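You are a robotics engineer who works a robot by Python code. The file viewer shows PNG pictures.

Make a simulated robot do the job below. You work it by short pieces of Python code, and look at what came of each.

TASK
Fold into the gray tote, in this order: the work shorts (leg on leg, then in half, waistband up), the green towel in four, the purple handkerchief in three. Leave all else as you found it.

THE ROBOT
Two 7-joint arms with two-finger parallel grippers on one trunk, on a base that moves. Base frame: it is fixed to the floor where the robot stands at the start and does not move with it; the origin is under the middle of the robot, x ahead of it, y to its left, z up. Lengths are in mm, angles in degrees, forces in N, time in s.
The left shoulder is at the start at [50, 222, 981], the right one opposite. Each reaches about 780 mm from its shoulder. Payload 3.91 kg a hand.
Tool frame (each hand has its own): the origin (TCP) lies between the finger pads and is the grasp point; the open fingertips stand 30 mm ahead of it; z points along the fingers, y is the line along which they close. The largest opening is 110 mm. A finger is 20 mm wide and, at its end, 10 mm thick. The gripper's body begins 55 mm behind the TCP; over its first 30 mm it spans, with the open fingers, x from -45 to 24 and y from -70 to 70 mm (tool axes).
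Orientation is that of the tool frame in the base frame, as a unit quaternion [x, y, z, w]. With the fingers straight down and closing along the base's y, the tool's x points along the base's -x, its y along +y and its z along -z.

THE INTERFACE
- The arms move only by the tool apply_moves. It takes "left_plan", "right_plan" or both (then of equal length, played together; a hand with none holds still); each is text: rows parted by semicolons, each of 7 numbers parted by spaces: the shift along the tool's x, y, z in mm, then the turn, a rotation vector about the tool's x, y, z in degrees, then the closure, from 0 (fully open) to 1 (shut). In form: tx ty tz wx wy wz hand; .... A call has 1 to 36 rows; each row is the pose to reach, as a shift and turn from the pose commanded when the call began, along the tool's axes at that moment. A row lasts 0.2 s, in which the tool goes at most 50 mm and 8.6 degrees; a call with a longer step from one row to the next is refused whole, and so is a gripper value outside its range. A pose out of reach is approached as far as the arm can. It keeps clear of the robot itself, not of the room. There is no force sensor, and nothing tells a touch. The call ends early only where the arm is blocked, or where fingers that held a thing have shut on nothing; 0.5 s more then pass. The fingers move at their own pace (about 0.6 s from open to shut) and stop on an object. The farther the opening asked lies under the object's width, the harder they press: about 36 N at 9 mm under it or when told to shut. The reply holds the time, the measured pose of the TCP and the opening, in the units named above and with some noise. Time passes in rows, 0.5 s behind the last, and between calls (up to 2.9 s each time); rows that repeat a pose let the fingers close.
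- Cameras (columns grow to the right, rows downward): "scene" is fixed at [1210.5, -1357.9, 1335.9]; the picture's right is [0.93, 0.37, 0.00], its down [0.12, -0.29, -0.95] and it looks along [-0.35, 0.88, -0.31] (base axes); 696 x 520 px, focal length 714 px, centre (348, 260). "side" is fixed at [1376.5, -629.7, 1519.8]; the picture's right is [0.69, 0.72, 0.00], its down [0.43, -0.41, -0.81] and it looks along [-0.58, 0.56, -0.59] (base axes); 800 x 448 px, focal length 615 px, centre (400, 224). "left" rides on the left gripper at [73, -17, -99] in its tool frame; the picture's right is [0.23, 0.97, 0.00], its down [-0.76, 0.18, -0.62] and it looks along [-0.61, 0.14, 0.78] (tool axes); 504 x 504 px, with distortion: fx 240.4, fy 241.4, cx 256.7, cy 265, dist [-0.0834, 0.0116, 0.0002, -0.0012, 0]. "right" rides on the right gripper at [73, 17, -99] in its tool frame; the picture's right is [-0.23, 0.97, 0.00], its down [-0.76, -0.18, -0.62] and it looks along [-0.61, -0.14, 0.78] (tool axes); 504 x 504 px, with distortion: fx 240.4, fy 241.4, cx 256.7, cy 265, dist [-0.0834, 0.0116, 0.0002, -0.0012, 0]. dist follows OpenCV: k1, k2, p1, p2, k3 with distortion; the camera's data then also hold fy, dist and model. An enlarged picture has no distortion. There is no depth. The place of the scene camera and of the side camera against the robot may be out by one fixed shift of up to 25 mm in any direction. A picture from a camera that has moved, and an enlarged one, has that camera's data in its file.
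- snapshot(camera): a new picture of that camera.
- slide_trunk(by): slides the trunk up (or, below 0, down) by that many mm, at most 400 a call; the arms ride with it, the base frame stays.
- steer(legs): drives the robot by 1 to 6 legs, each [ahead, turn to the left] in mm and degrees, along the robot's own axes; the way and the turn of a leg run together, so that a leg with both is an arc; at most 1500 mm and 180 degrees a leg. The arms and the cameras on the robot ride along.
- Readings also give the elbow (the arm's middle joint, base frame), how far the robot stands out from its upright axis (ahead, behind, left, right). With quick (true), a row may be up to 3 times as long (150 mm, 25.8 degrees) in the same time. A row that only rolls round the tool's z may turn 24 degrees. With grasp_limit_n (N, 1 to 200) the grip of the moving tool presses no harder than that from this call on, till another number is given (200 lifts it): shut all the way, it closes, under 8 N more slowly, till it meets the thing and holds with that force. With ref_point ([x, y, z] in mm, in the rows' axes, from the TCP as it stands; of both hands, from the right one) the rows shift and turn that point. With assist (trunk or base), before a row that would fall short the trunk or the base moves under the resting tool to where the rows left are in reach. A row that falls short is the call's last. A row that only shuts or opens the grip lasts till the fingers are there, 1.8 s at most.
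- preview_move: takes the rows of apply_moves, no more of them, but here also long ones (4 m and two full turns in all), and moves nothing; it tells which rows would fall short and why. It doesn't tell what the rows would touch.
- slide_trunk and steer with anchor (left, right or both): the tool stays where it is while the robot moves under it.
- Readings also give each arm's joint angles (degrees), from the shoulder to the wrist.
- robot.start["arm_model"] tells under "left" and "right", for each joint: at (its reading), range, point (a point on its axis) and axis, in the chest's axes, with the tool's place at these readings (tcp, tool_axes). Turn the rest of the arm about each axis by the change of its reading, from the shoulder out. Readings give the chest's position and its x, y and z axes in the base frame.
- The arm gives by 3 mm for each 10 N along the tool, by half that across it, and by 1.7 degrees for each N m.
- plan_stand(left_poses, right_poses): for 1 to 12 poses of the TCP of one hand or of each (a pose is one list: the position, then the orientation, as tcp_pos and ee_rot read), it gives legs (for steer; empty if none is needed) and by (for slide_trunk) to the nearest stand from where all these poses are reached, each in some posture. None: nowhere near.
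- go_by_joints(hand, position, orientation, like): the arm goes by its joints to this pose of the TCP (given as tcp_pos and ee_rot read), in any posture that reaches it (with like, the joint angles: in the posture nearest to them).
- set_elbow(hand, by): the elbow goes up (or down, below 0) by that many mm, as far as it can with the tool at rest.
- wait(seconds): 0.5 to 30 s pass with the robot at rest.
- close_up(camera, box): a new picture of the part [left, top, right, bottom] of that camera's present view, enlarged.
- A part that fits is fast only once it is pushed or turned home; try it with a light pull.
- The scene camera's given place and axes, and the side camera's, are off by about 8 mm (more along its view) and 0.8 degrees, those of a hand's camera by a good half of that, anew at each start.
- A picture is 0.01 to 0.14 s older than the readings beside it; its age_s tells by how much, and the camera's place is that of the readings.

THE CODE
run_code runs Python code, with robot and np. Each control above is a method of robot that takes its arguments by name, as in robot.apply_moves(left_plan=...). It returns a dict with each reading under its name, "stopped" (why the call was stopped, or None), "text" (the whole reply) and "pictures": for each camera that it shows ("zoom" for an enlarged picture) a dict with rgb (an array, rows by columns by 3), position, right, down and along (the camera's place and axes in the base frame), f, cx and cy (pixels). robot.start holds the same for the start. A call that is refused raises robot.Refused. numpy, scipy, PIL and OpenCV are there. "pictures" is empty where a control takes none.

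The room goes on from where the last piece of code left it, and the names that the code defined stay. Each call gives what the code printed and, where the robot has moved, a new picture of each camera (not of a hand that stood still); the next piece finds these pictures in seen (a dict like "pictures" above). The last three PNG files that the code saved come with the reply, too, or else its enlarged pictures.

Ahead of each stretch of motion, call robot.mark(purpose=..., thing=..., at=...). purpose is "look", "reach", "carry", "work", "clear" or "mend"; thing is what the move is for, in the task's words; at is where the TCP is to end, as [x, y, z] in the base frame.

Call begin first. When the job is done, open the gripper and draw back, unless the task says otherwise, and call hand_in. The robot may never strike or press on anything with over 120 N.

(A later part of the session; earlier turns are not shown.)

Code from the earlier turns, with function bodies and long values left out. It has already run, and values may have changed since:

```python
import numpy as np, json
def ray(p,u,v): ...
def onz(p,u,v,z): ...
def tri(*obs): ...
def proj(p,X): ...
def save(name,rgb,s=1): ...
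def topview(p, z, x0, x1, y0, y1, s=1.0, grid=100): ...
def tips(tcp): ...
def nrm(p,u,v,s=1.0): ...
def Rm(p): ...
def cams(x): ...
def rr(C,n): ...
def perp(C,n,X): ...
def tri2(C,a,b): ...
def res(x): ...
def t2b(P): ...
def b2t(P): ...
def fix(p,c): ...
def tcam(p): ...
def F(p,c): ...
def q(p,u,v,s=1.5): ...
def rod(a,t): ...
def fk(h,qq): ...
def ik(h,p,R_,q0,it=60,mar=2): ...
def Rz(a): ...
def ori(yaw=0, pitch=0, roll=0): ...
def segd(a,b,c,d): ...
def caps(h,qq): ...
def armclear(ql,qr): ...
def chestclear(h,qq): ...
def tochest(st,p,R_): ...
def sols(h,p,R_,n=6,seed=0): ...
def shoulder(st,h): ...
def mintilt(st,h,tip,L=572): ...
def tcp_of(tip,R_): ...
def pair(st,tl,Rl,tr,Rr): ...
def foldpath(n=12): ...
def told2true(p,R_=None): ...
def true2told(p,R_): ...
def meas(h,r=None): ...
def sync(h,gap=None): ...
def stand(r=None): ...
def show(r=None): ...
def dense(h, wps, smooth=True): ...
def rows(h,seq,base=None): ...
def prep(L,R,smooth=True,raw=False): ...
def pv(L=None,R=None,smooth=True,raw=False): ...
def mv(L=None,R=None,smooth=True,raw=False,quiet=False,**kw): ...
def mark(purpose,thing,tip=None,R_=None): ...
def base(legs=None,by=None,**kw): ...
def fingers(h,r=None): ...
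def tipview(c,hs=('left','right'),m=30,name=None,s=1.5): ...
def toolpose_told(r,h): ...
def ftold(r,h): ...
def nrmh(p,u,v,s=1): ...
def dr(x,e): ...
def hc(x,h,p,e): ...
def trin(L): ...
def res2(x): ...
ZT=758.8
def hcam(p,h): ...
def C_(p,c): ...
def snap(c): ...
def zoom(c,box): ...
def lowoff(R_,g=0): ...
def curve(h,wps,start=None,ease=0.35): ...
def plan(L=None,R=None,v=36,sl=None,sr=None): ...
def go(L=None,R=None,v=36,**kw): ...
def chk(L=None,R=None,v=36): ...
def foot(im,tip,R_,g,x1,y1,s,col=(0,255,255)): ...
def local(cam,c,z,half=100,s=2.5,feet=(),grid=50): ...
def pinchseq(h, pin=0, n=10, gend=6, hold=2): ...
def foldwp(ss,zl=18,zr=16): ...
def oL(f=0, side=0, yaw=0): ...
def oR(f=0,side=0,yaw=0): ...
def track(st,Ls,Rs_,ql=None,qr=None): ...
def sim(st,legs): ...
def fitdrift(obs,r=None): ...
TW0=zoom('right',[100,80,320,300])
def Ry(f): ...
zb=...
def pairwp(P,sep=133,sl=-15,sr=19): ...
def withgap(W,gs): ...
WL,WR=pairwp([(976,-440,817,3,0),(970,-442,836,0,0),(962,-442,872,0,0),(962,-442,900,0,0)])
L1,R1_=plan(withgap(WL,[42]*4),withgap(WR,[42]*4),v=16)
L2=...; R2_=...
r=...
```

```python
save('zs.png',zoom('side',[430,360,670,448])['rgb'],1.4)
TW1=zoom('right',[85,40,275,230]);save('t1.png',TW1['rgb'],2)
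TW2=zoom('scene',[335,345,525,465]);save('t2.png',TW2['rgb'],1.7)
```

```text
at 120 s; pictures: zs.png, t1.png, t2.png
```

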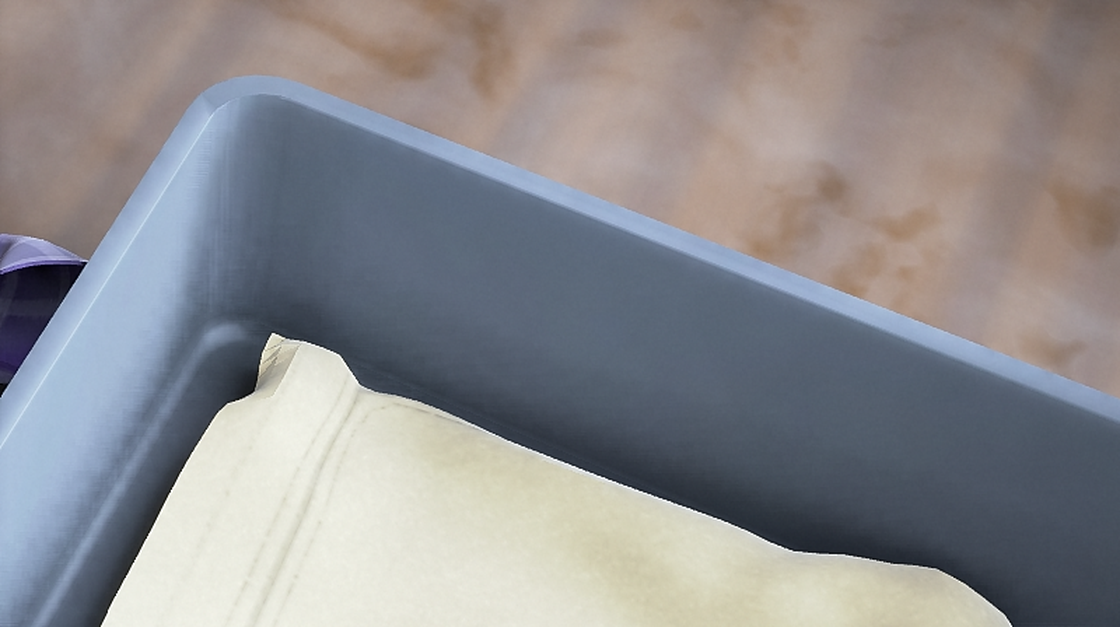

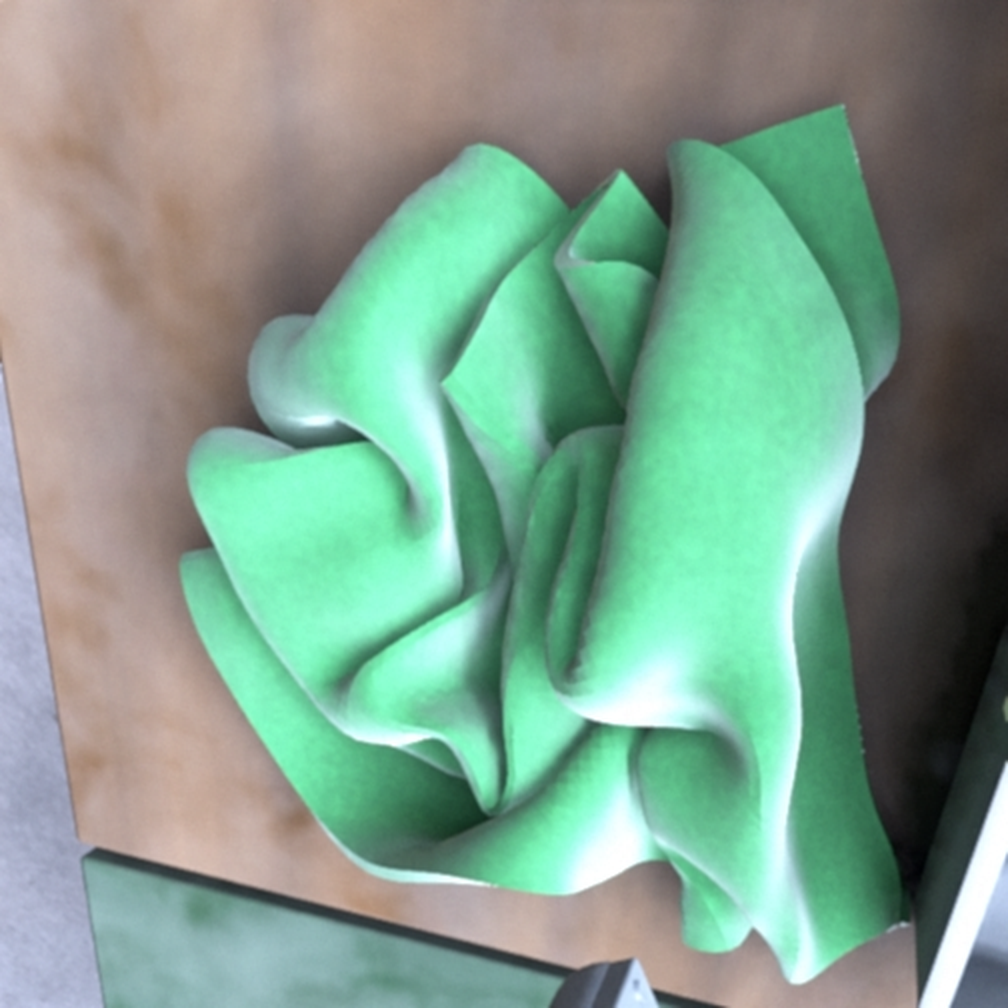

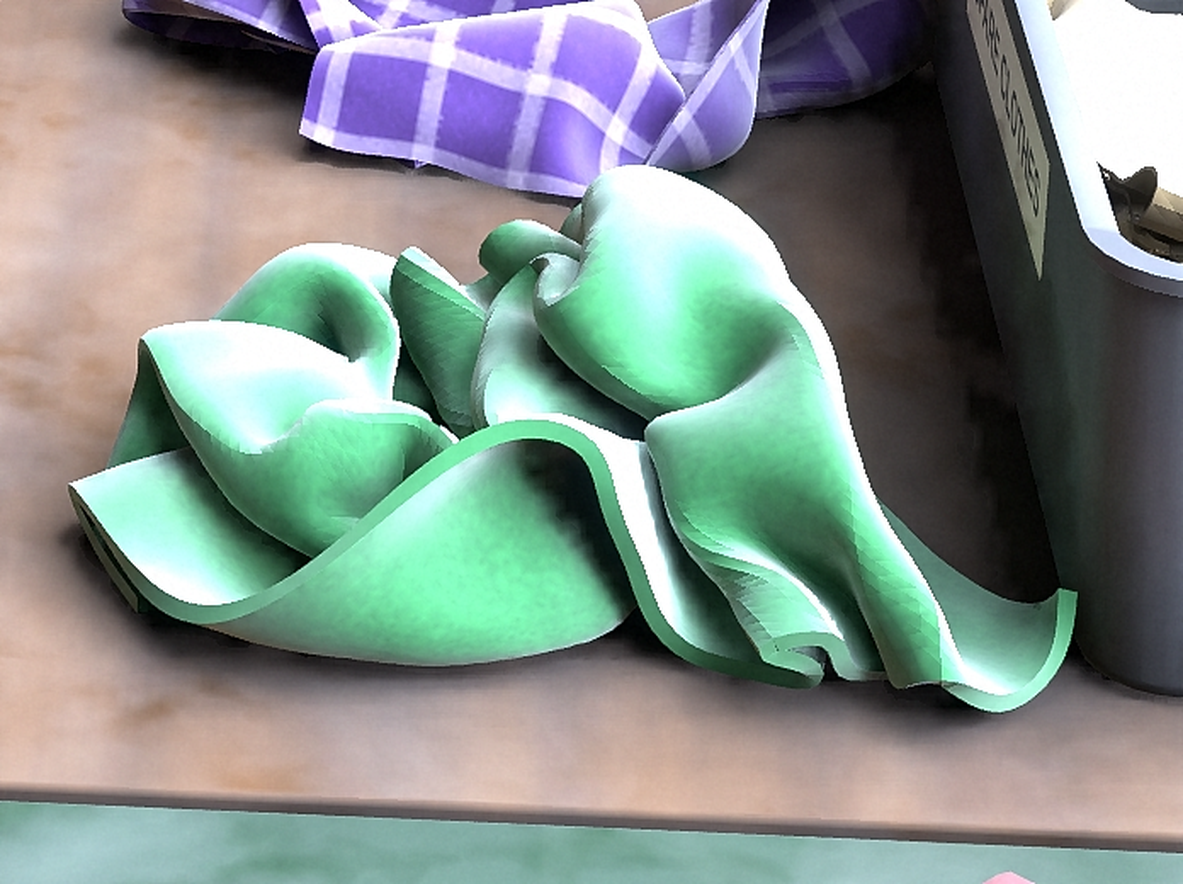

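```python
save('t0.png',TW0['rgb'],2)
TW3=fix(robot.close_up(camera='side',box=[225,390,400,448])['pictures']['zoom'],'side');TW3=tcam(TW3);save('t3.png',TW3['rgb'],1.5)
save('top.png',np.hstack([topview(TW1,ZT+20,640,940,-820,-520,2,50),topview(TW0,ZT+20,640,940,-820,-520,2,50)]))
```

```text
at 120 s; pictures: t0.png, t3.png, top.png
```

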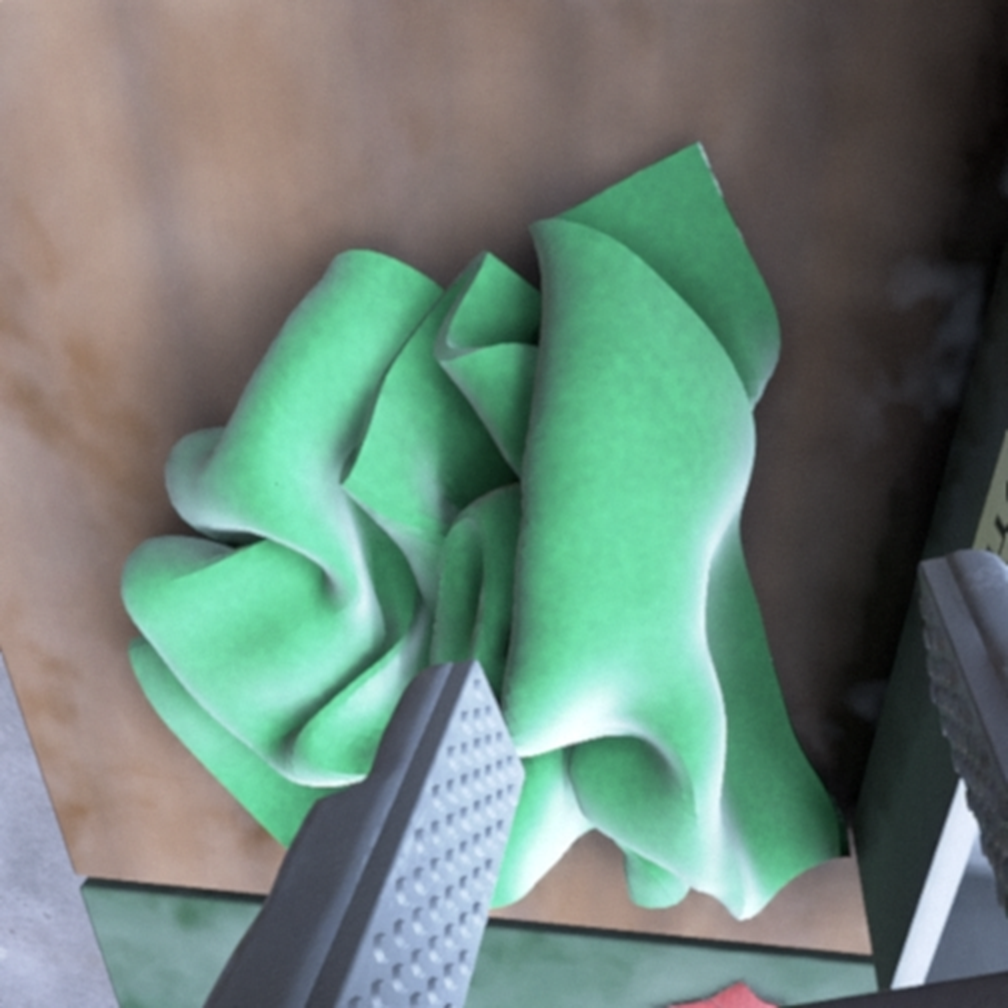

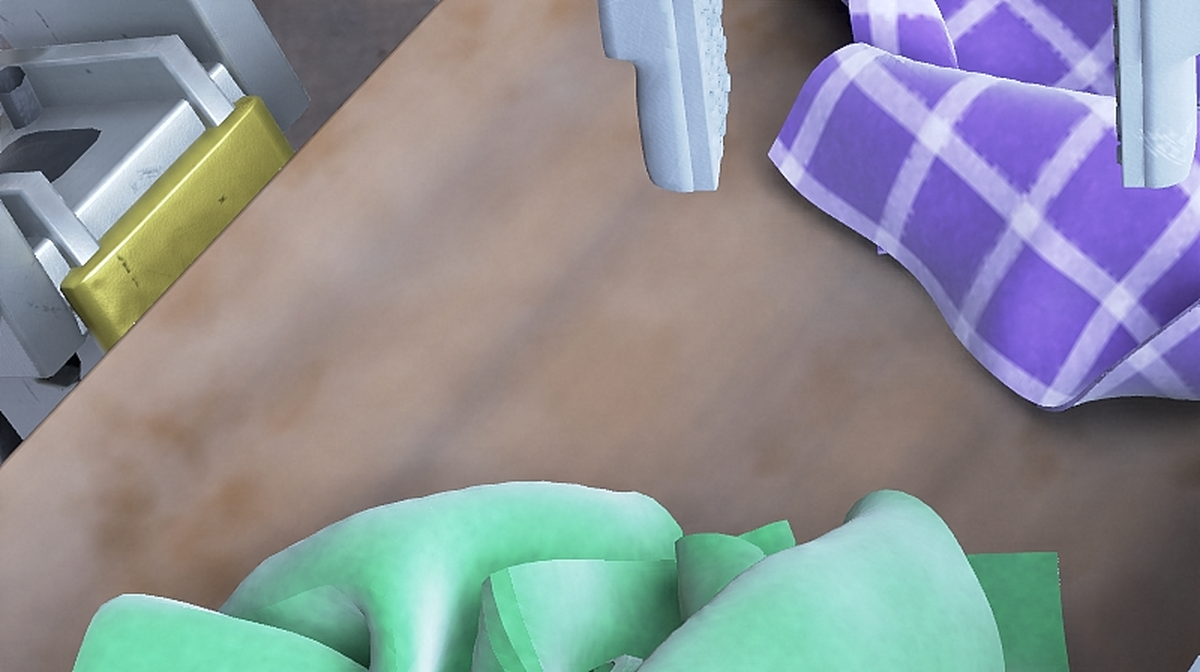

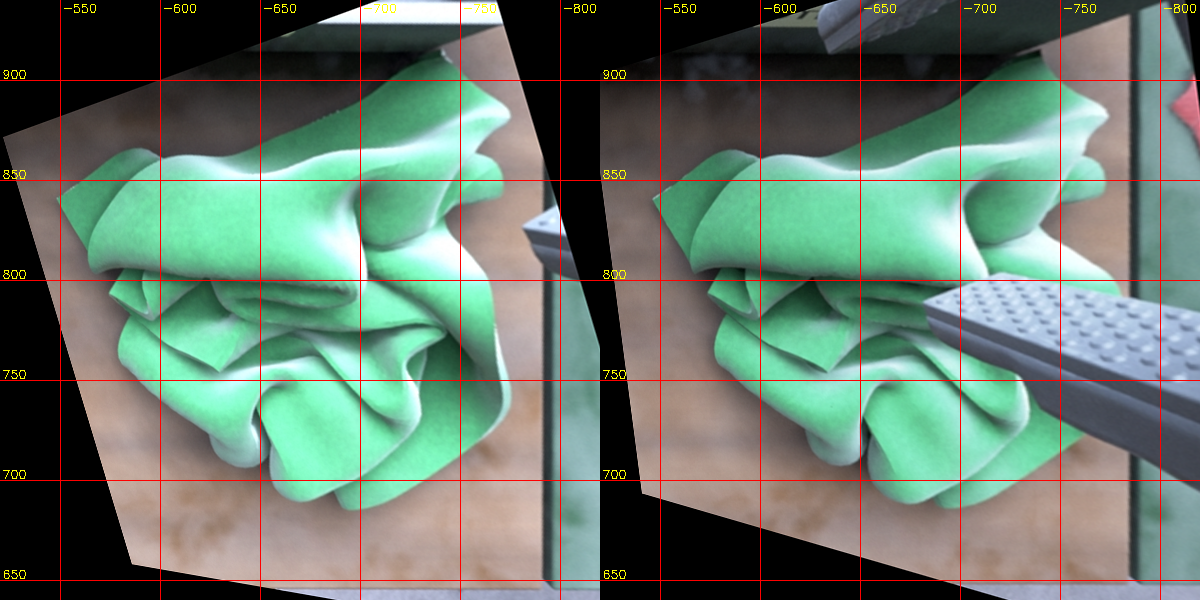

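```python
print('A',tri(q(TW1,844,105,2),q(TW0,700,143,2),q(TW3,1058,552)))
print('B',tri(q(TW1,908,922,2),q(TW0,848,855,2),q(TW2,1068,591,1.7)))
print('D',tri(q(TW1,443,382,2),q(TW0,343,484,2),q(TW2,410,248,1.7),q(TW3,495,572)))
print('C',tri(q(TW1,183,555,2),q(TW0,132,643,2),q(TW2,70,486,1.7)))
print('ridge end',tri(q(TW1,680,142,2),q(TW0,537,222,2),q(TW3,885,491)))
print('ridge R end',tri(q(TW1,797,980,2),q(TW0,745,917,2),q(TW2,942,684,1.7)))
print('ridge knob',tri(q(TW1,572,690,2),q(TW2,545,300,1.7)))
print(TW1['position'],TW0['position'])
```

```text
A (array([ 840.9, -546.9,  765.5]), [0.4, 0.1, 0.5])
B (array([ 914.8, -739.1,  780.1]), [0.4, 0.5, 0.3])
D (array([ 763. , -625.2,  802.3]), [0.9, 0.8, 1.2, 0.6])
C (array([ 682.9, -693.9,  770.7]), [0.4, 0.3, 0.1])
ridge end (array([ 808.2, -564.7,  785.5]), [1.4, 2.0, 3.3])
ridge R end (array([ 883.6, -774.1,  776.8]), [0.1, 0.5, 0.6])
ridge knob (array([ 799.6, -682.5,  818.8]), [3.4, 3.4])
[ 862.40757988 -574.89334911 1134.92666531] [ 845.24567923 -530.33717092 1054.94440219]
at 120 s; pictures: none, as the robot has not moved
```

```python
RB=ori(0,22);pB=np.array([893,-735,761.8])
WR=[([865,-715,900],ori(-12,18),80),(pB+[-12,0,45],RB,80),(pB+[-3,0,14],RB,80)]
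_,R1_=plan(None,WR,v=36);_,R2_=plan(None,[(pB,RB,80)],v=8,sr=R1_[-1])
r=pv(None,R1_+R2_,raw=True)
if 'short' not in r['text']:
    mark('reach','green towel',pB,RB)
    r=mv(None,R1_+R2_,raw=True)
    save('t2.png',zoom('scene',[400,330,580,465])['rgb'],1.5)
    save('z.png',zoom('right',[110,90,410,340])['rgb'],1.5)
```

```text
right max step [38.2  7.3] rows 14
every row is in reach
t 123.7 stopped None stand (np.float64(530.2), np.float64(-401.6), np.float64(-0.0), 160.7)
  left tip [ 929.7 -330.6 1012.4] dev [-0.3 -0.6  2.4] ang 0.4 gap 60.7 q [109, 28, -95, 104, -73, 90, -55] elbow [ 838.  -56. 1227.]
  right tip [ 895.2 -734.1  765.5] dev [2.2 0.9 3.7] ang 1.1 gap 80.2 q [76, 81, -114, 124, -138, 47, -116] elbow [ 639. -915. 1118.]
at 124 s; pictures: scene, right, side, t2.png, z.png
```

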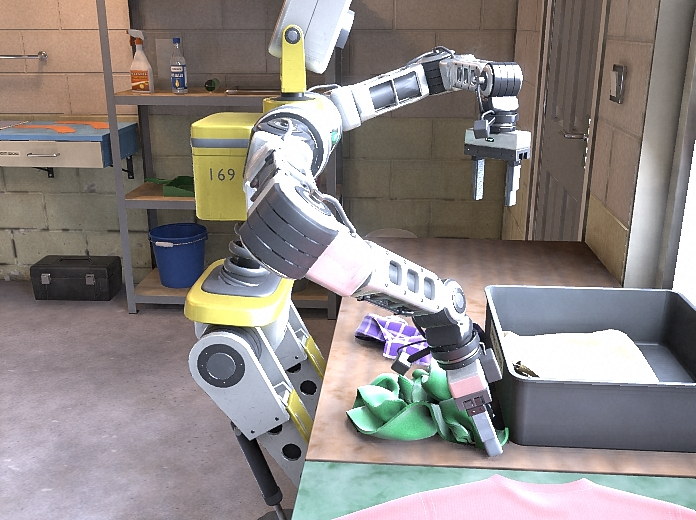

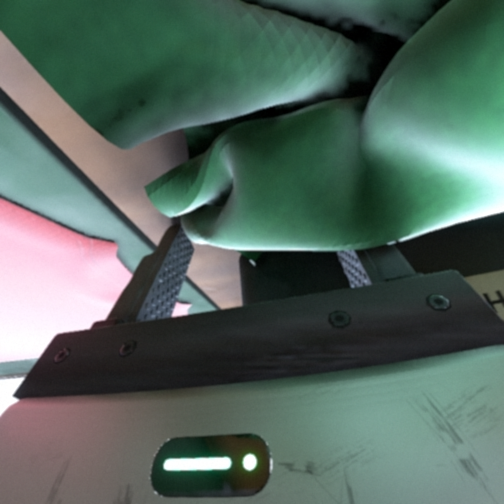

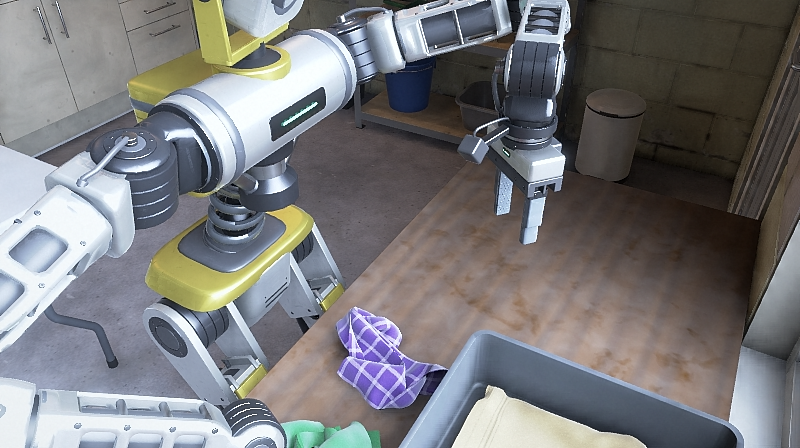

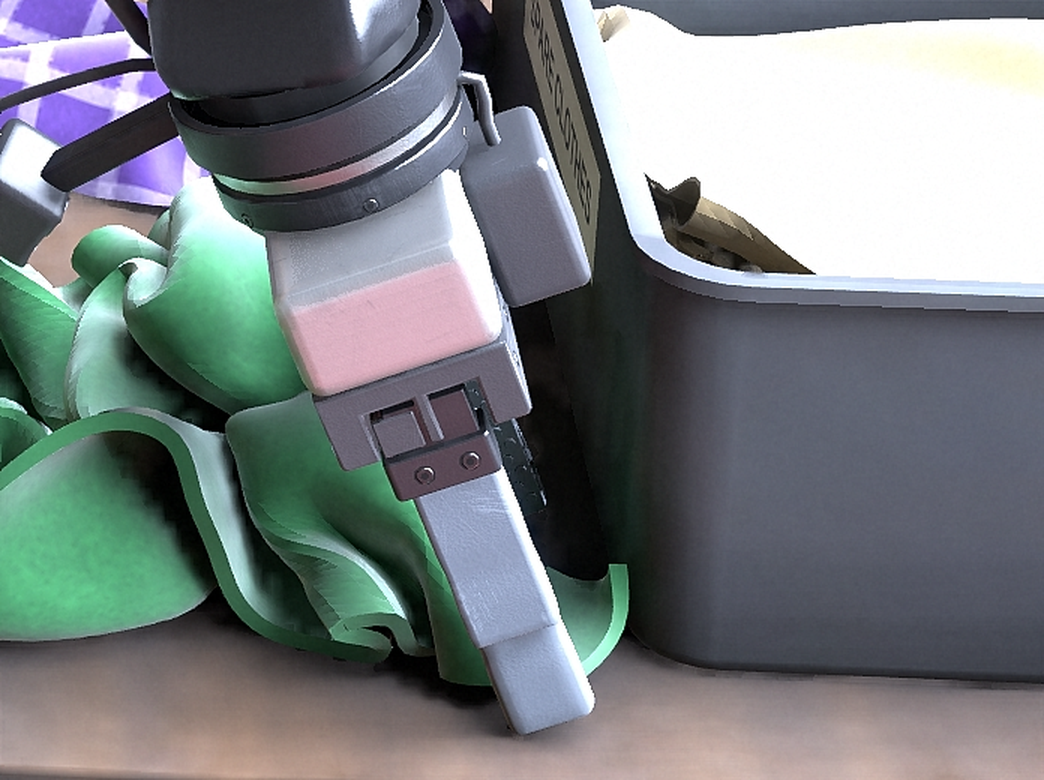

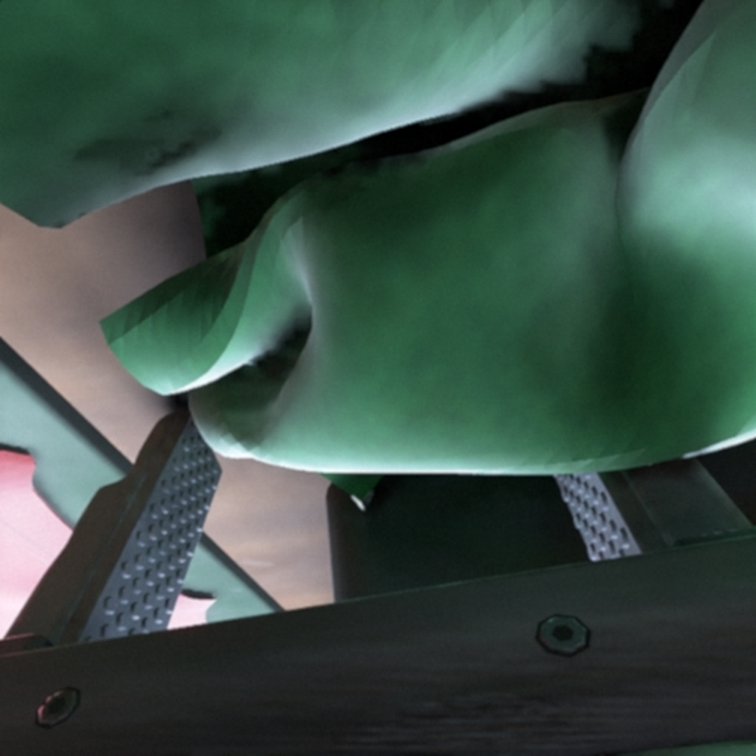

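```python
mark('work','green towel',[850,-715,930],ori(0,10))
r=mv(None,pinchseq('right',0,n=8,hold=0),raw=True)
if r['right_finger_gap']>2:
    r=go(None,[(pB+[-14,0,40],RB,0),([858,-720,860],ori(0,16),0),([850,-712,925],ori(0,10),0)],v=22)
    save('t2.png',zoom('scene',[335,260,560,465])['rgb'],1.5)
    save('t3.png',zoom('side',[200,320,460,448])['rgb'],1.5)
```

```text
t 132.6 stopped None stand (np.float64(530.3), np.float64(-401.5), np.float64(-0.0), 160.6)
  left tip [ 930.  -330.4 1012.5] dev [-0.  -0.4  2.5] ang 0.4 gap 60.7 q [109, 28, -95, 104, -73, 90, -55] elbow [ 838.  -56. 1227.]
  right tip [ 896.1 -732.7  766.2] dev [3.1 2.3 4.4] ang 0.9 gap 8.9 q [76, 81, -114, 124, -139, 48, -116] elbow [ 641. -915. 1117.]
t 134.7 stopped None stand (np.float64(530.3), np.float64(-401.5), np.float64(-0.0), 160.6)
  left tip [ 930.3 -330.8 1012.4] dev [ 0.3 -0.8  2.4] ang 0.3 gap 60.7 q [109, 28, -95, 104, -73, 90, -55] elbow [ 838.  -56. 1227.]
  right tip [ 850.7 -711.6  925.4] dev [0.7 0.4 0.4] ang 0.6 gap 8.6 q [93, 88, -93, 138, -98, 83, -129] elbow [ 610. -921. 1142.]
at 136 s; pictures: scene, right, side, t2.png, t3.png
```

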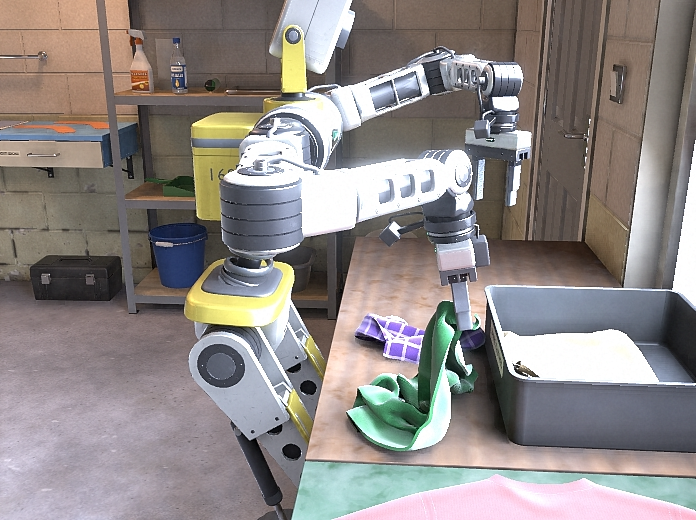

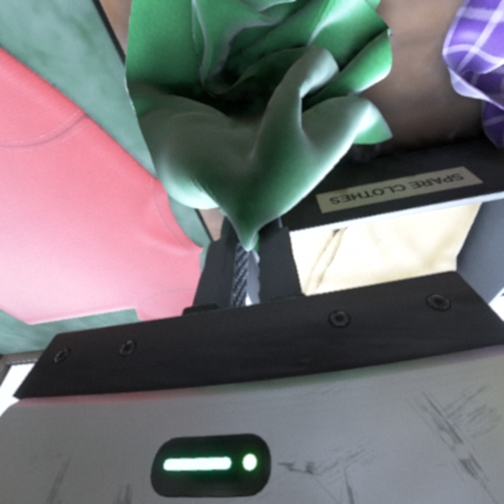

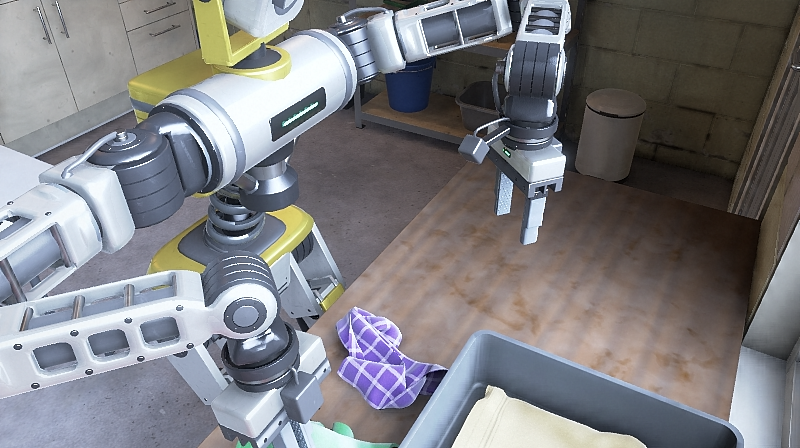

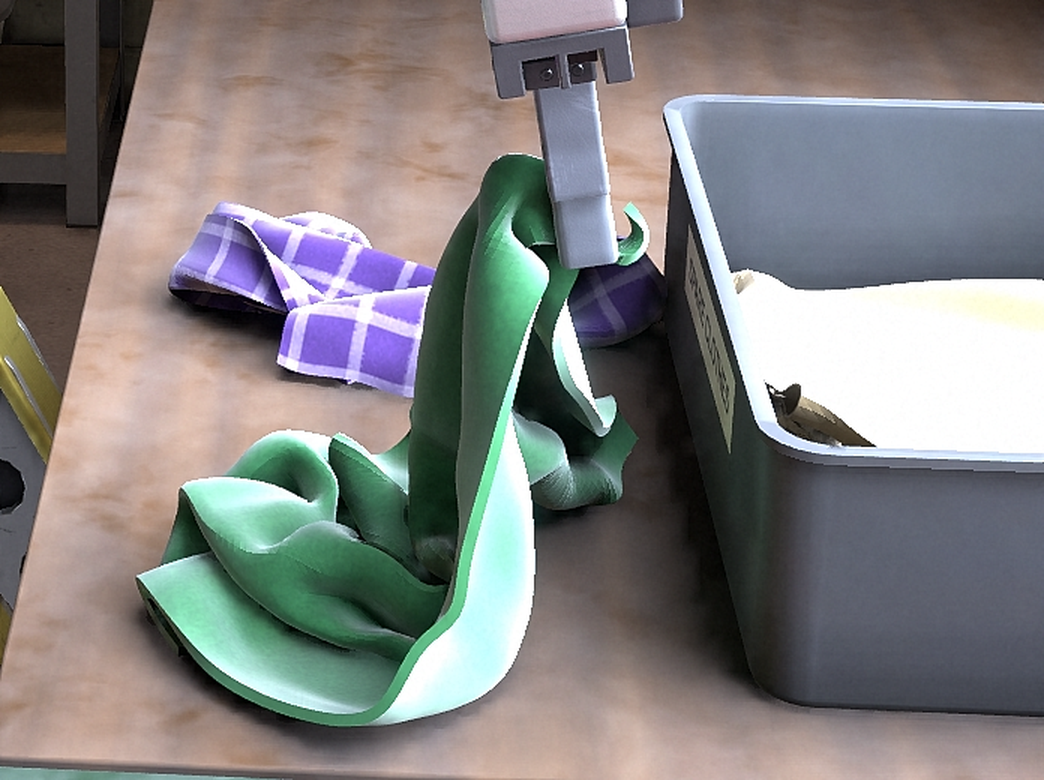

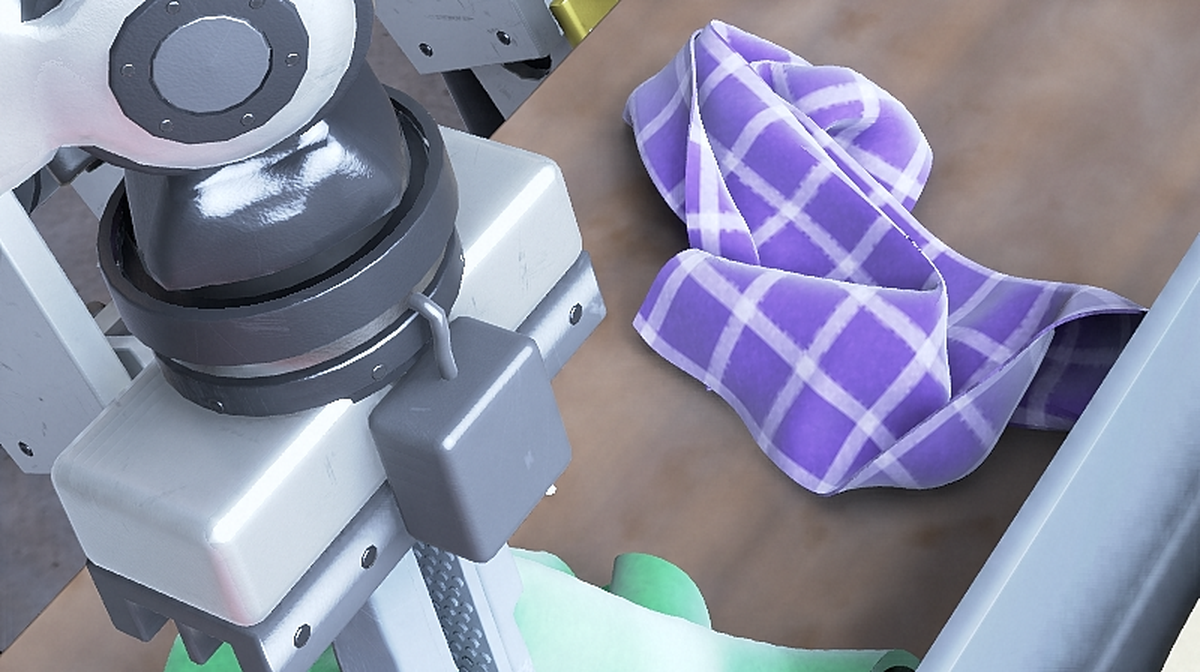

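```python
U1=zoom('right',[220,0,440,220]);save('u1.png',U1['rgb'],2)
U2=zoom('scene',[420,300,510,410]);save('u2.png',U2['rgb'],1.6)
U3=zoom('side',[290,400,430,448]);save('u3.png',U3['rgb'],1.4)
```

```text
at 136 s; pictures: u1.png, u2.png, u3.png
```

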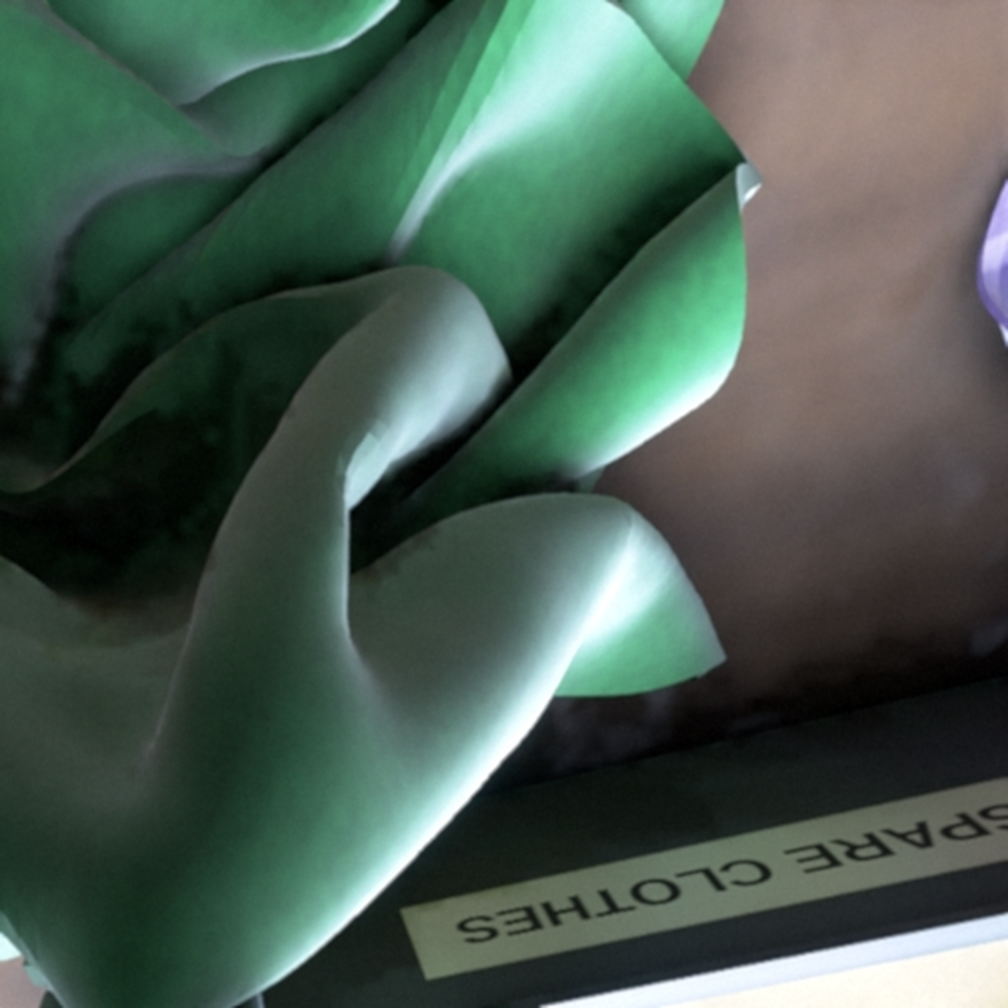

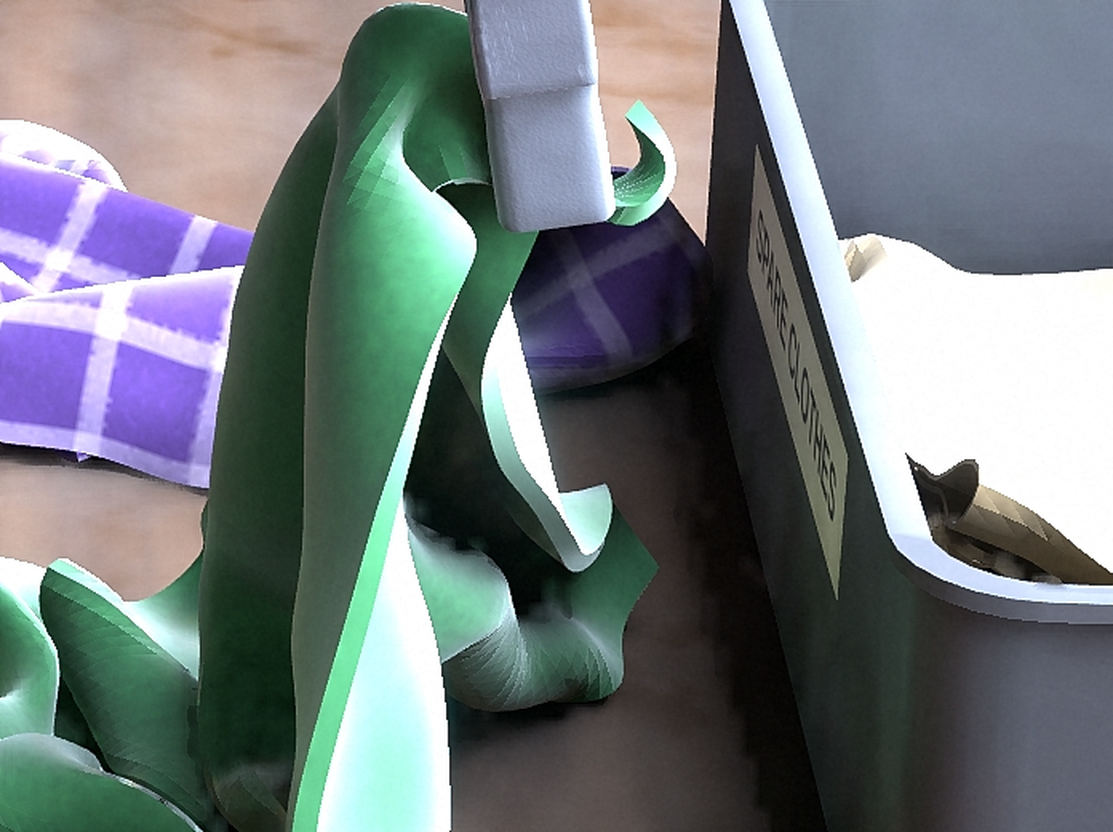

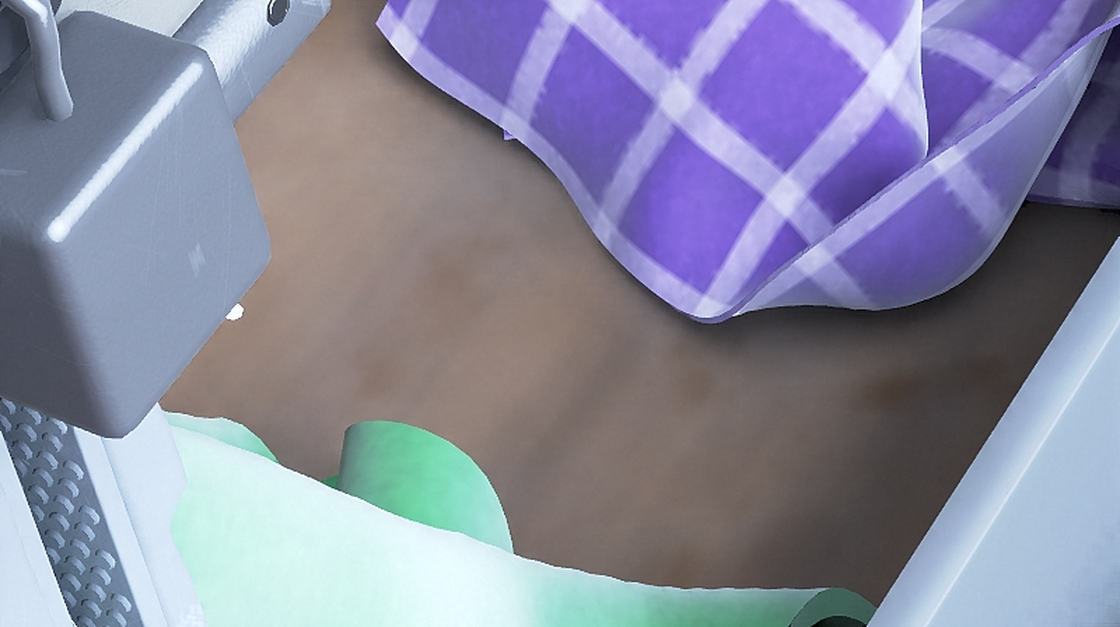

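```python
WR=[([835,-690,1060],ori(0,25),0),([850,-650,1200],ori(0,45),0),([880,-610,1320],ori(0,62),0)]
r=chk(None,WR,v=32)
if 'short' not in r['text']:
    mark('carry','green towel',WR[-1][0],WR[-1][1])
    r=go(None,WR,v=32)
    save('t2.png',zoom('scene',[300,0,640,465])['rgb'],1.5)
```

```text
right max step [36.8  5.2] rows 13
right hand would fall short: row 3, 4, 5, 6, 7 (row 3: joint 4 at its end (1 is at the shoulder); short by 10.0 mm and 1.0 degrees; another posture of the arm reaches the last pose; with assist the robot looks for a place from which the rows are in reach)
at 136 s; pictures: scene, side
```

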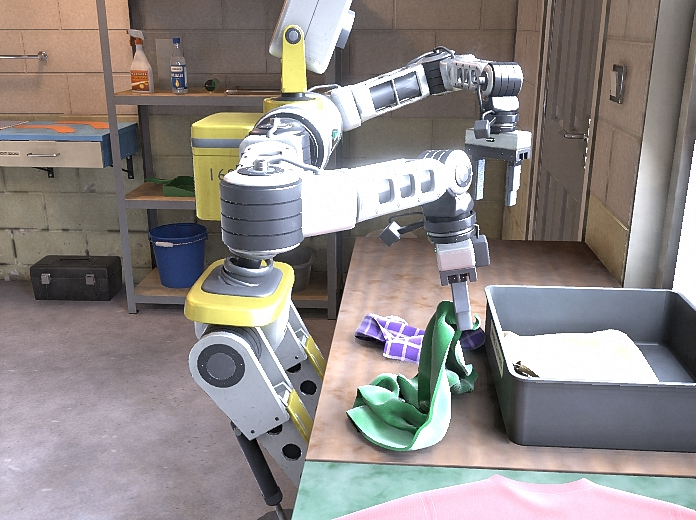

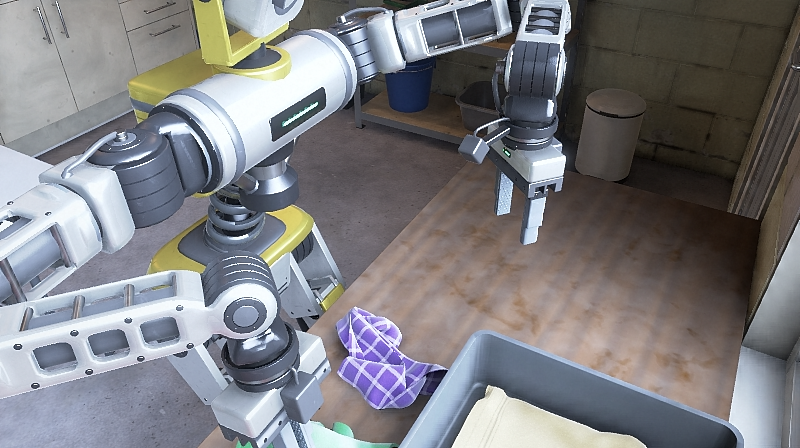

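```python
WR=[([868,-705,1060],ori(0,10),0),([885,-675,1200],ori(0,26),0),([895,-640,1330],ori(0,46),0)]
r=chk(None,WR,v=32)
if 'short' not in r['text']:
    mark('carry','green towel',WR[-1][0],WR[-1][1])
    r=go(None,WR,v=32)
    save('t2.png',zoom('scene',[300,0,640,465])['rgb'],1.5)
```

```text
right max step [37.5  5.1] rows 13
every row is in reach
t 138.6 stopped None stand (np.float64(530.3), np.float64(-401.5), np.float64(-0.0), 159.9)
  left tip [ 930.2 -330.8 1012.4] dev [ 0.2 -0.8  2.4] ang 0.3 gap 60.7 q [109, 28, -95, 104, -73, 90, -55] elbow [ 837.  -56. 1227.]
  right tip [ 894.1 -640.3 1330.4] dev [-0.9 -0.3  0.4] ang 0.2 gap 8.6 q [145, 55, -77, 108, -78, 108, -124] elbow [ 684. -855. 1297.]
at 139 s; pictures: scene, right, side, t2.png
```

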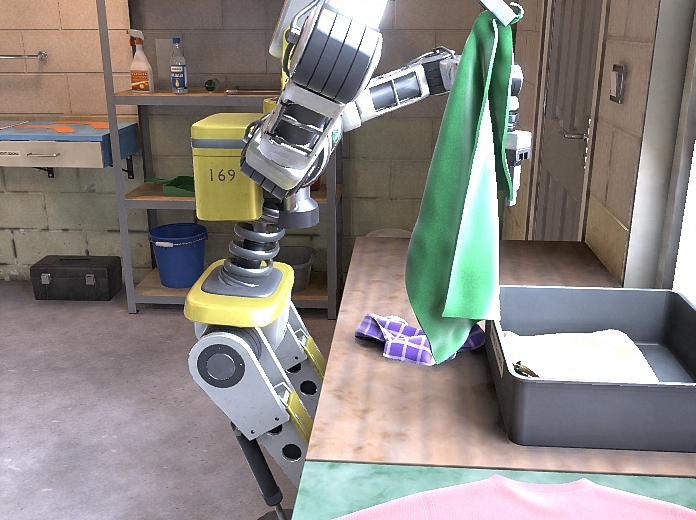

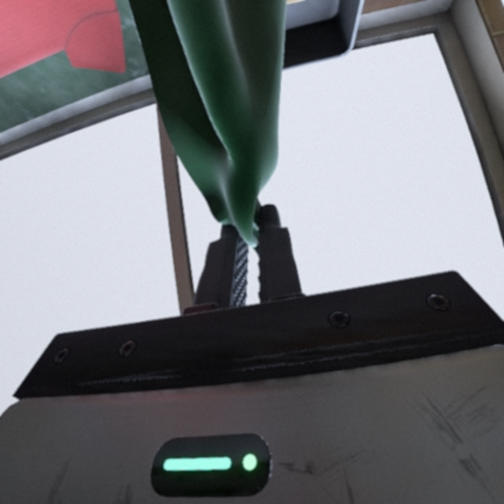

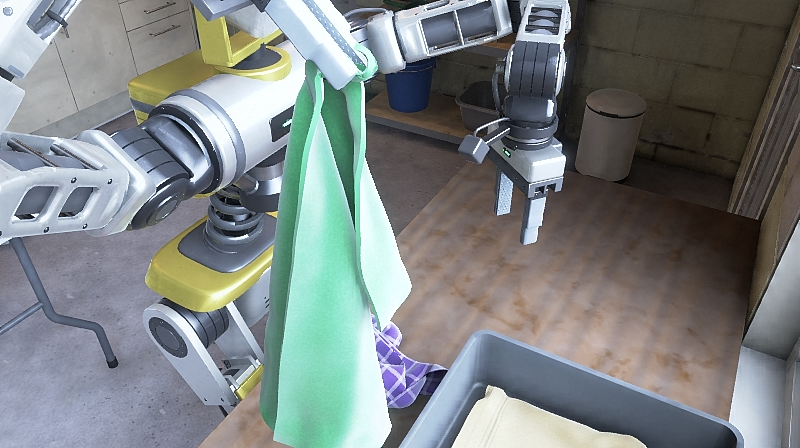

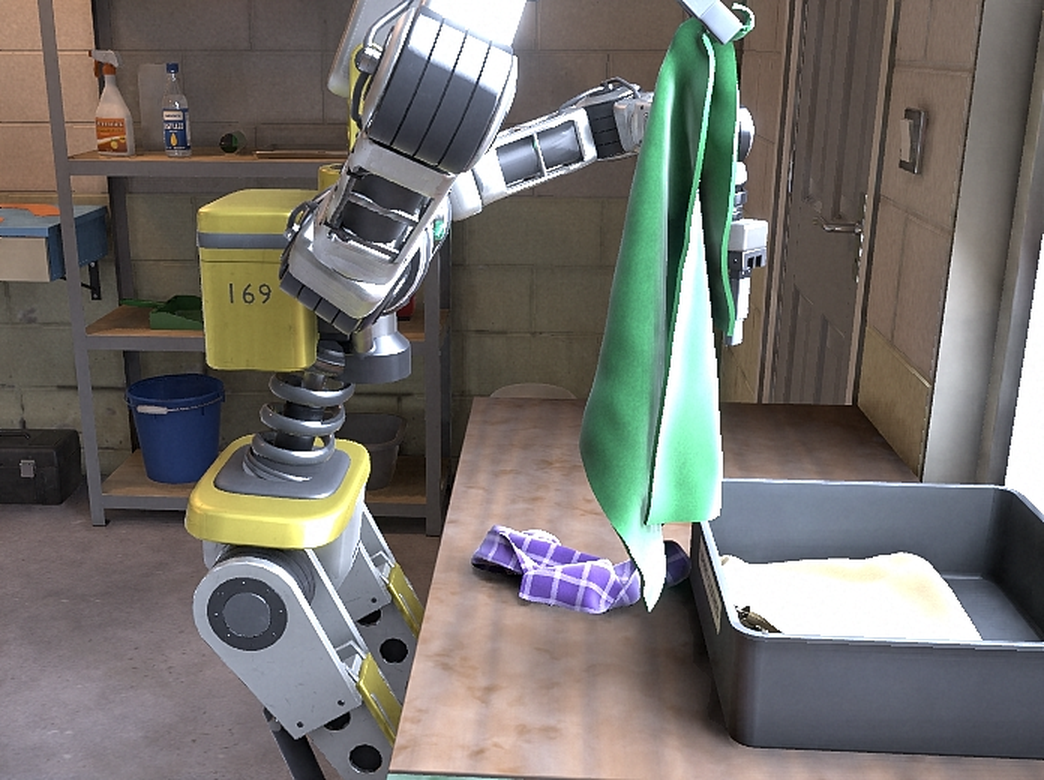

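```python
U1=zoom('side',[290,150,470,350]);save('u1.png',U1['rgb'],1.6)
U2=zoom('scene',[440,90,560,220]);save('u2.png',U2['rgb'],1.6)
U3=zoom('right',[120,0,330,210]);save('u3.png',U3['rgb'],1.5)
```

```text
at 144 s; pictures: u1.png, u2.png, u3.png
```

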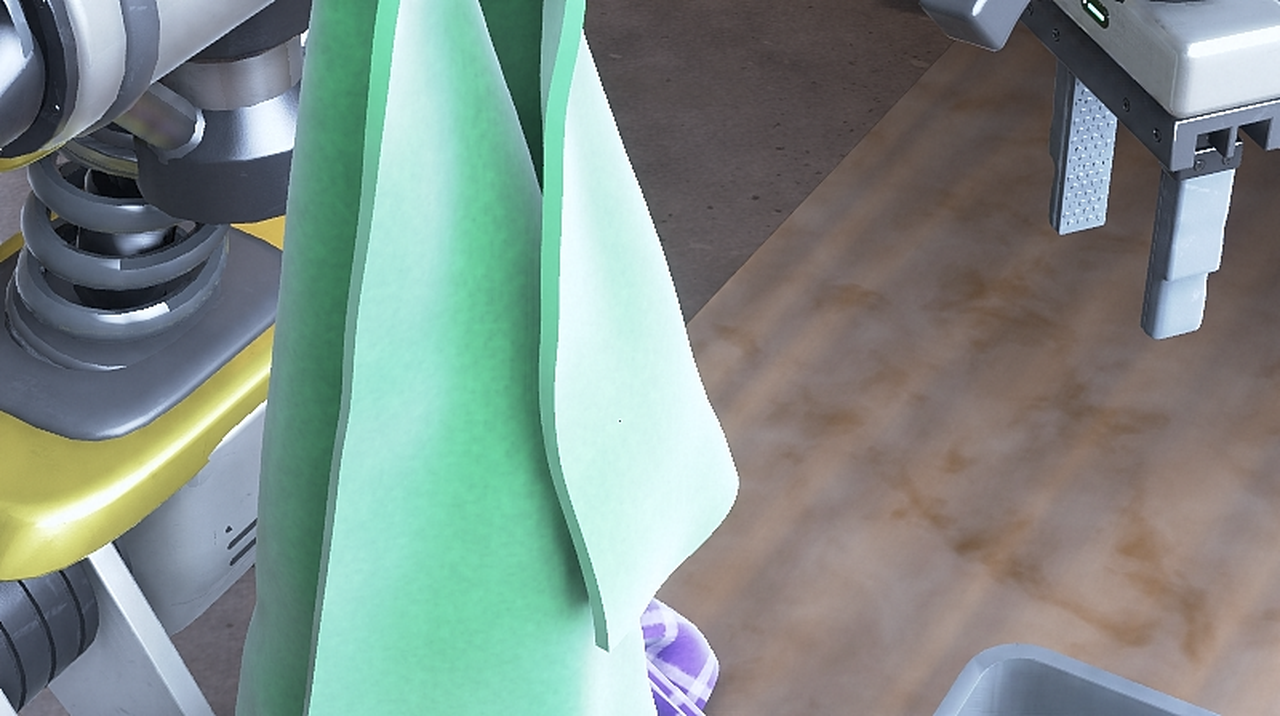

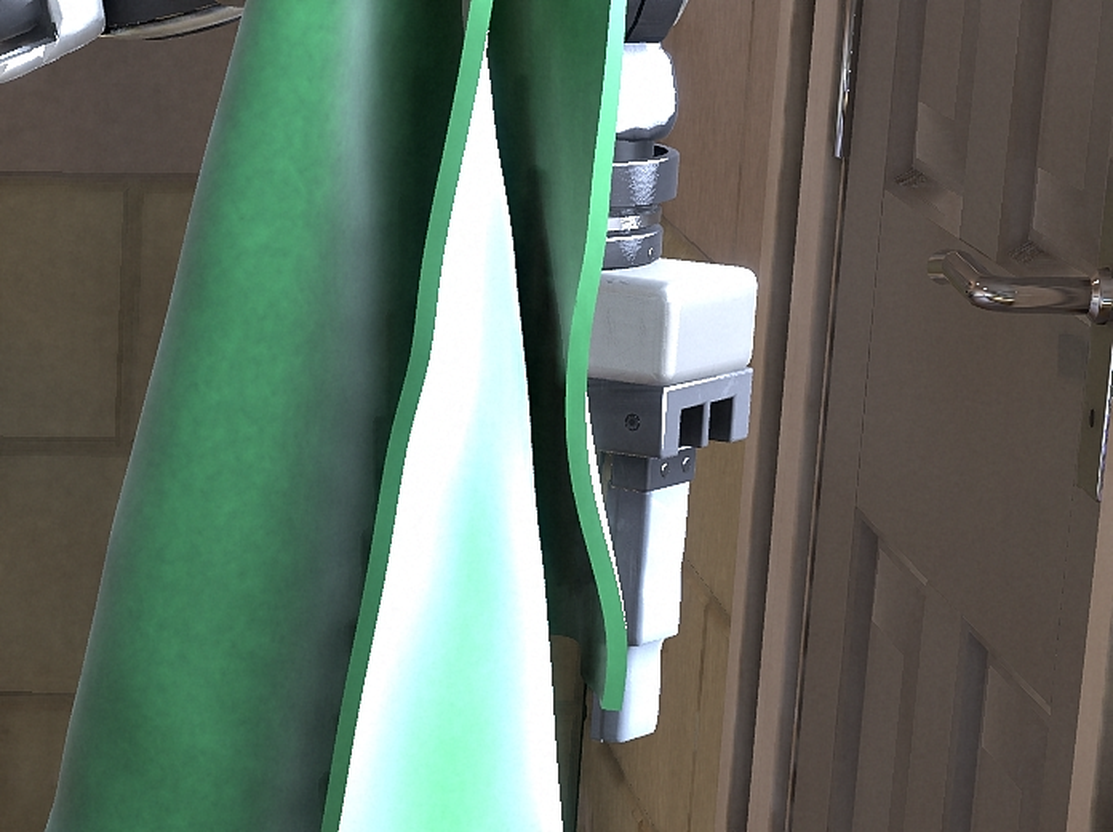

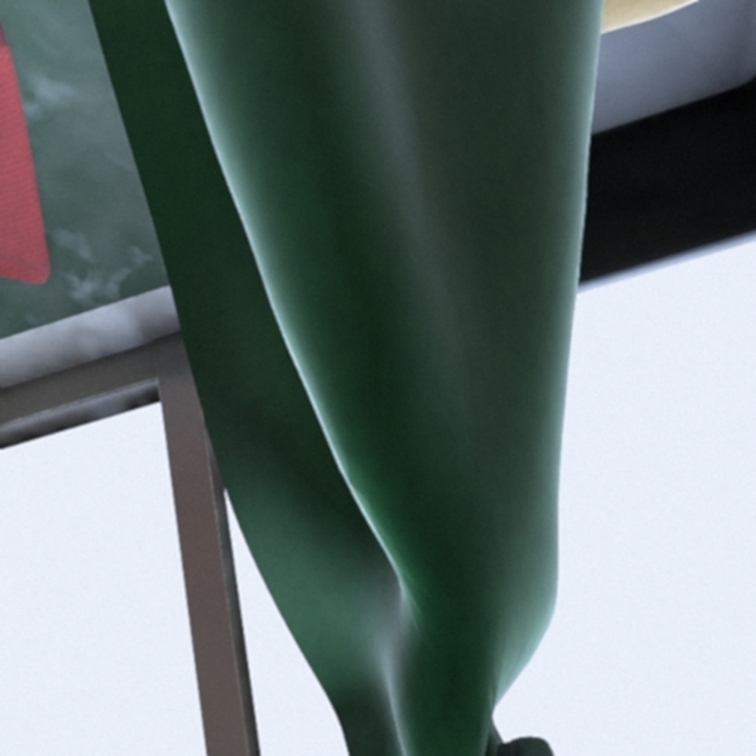

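```python
def epi(c1,p1,c2,poly,s1=1.6,s2=1.6):
    # point p1 in c1, matched to the best point on a polyline in c2
    best=None;poly=np.array(poly,float)
    for a,b in zip(poly[:-1],poly[1:]):
        for t in np.linspace(0,1,40):
            X,e=tri(q(c1,*p1,s1),q(c2,*(a+(b-a)*t),s2))
            if best is None or e[0]<best[1]: best=(X,e[0])
    return best
print('A',tri(q(U1,602,648,1.6),q(U2,612,708,1.6)))
eS=[(612,708),(617,650),(605,560),(582,490),(576,420),(580,330),(598,230),(612,50)]
for p in[(590,580),(560,490),(547,400),(550,250),(570,50)]: print('edge AB',epi(U1,p,U2,eS))
print('edge AD',tri(q(U1,738,487,1.6),q(U2,565,637,1.6)),epi(U1,(660,590),U2,[(612,708),(585,680),(578,640)]))
sd=snap('side');sc=snap('scene')
print('C',tri((sd,275,440),(sc,444,316)),'low',proj(sc,[[830,-640,800],[830,-600,800]]),onz(sc,437,365,800))
```

```text
A (array([ 905.9, -656.8, 1094.1]), [1.2, 1.2])
edge AB (array([ 903.9, -658.8, 1120.3]), 0.0)
edge AB (array([ 896.1, -658.4, 1146.4]), 0.0)
edge AB (array([ 894. , -658.8, 1174.1]), 0.0)
edge AB (array([ 896.5, -657.6, 1217.6]), 0.1)
edge AB (array([ 892.7, -631.2, 1241.3]), 12.7)
edge AD (array([ 905.5, -585. , 1093.3]), [0.7, 0.7]) (array([ 905.7, -628.7, 1092. ]), 0.0)
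C (array([ 820.4, -715.7,  941.6]), [0.7, 0.7]) low [[443.17395878 381.15101462]
 [441.85681882 369.30912743]] [ 822.89743543 -585.30586471  800.        ]
at 147 s; pictures: none, as the robot has not moved
```

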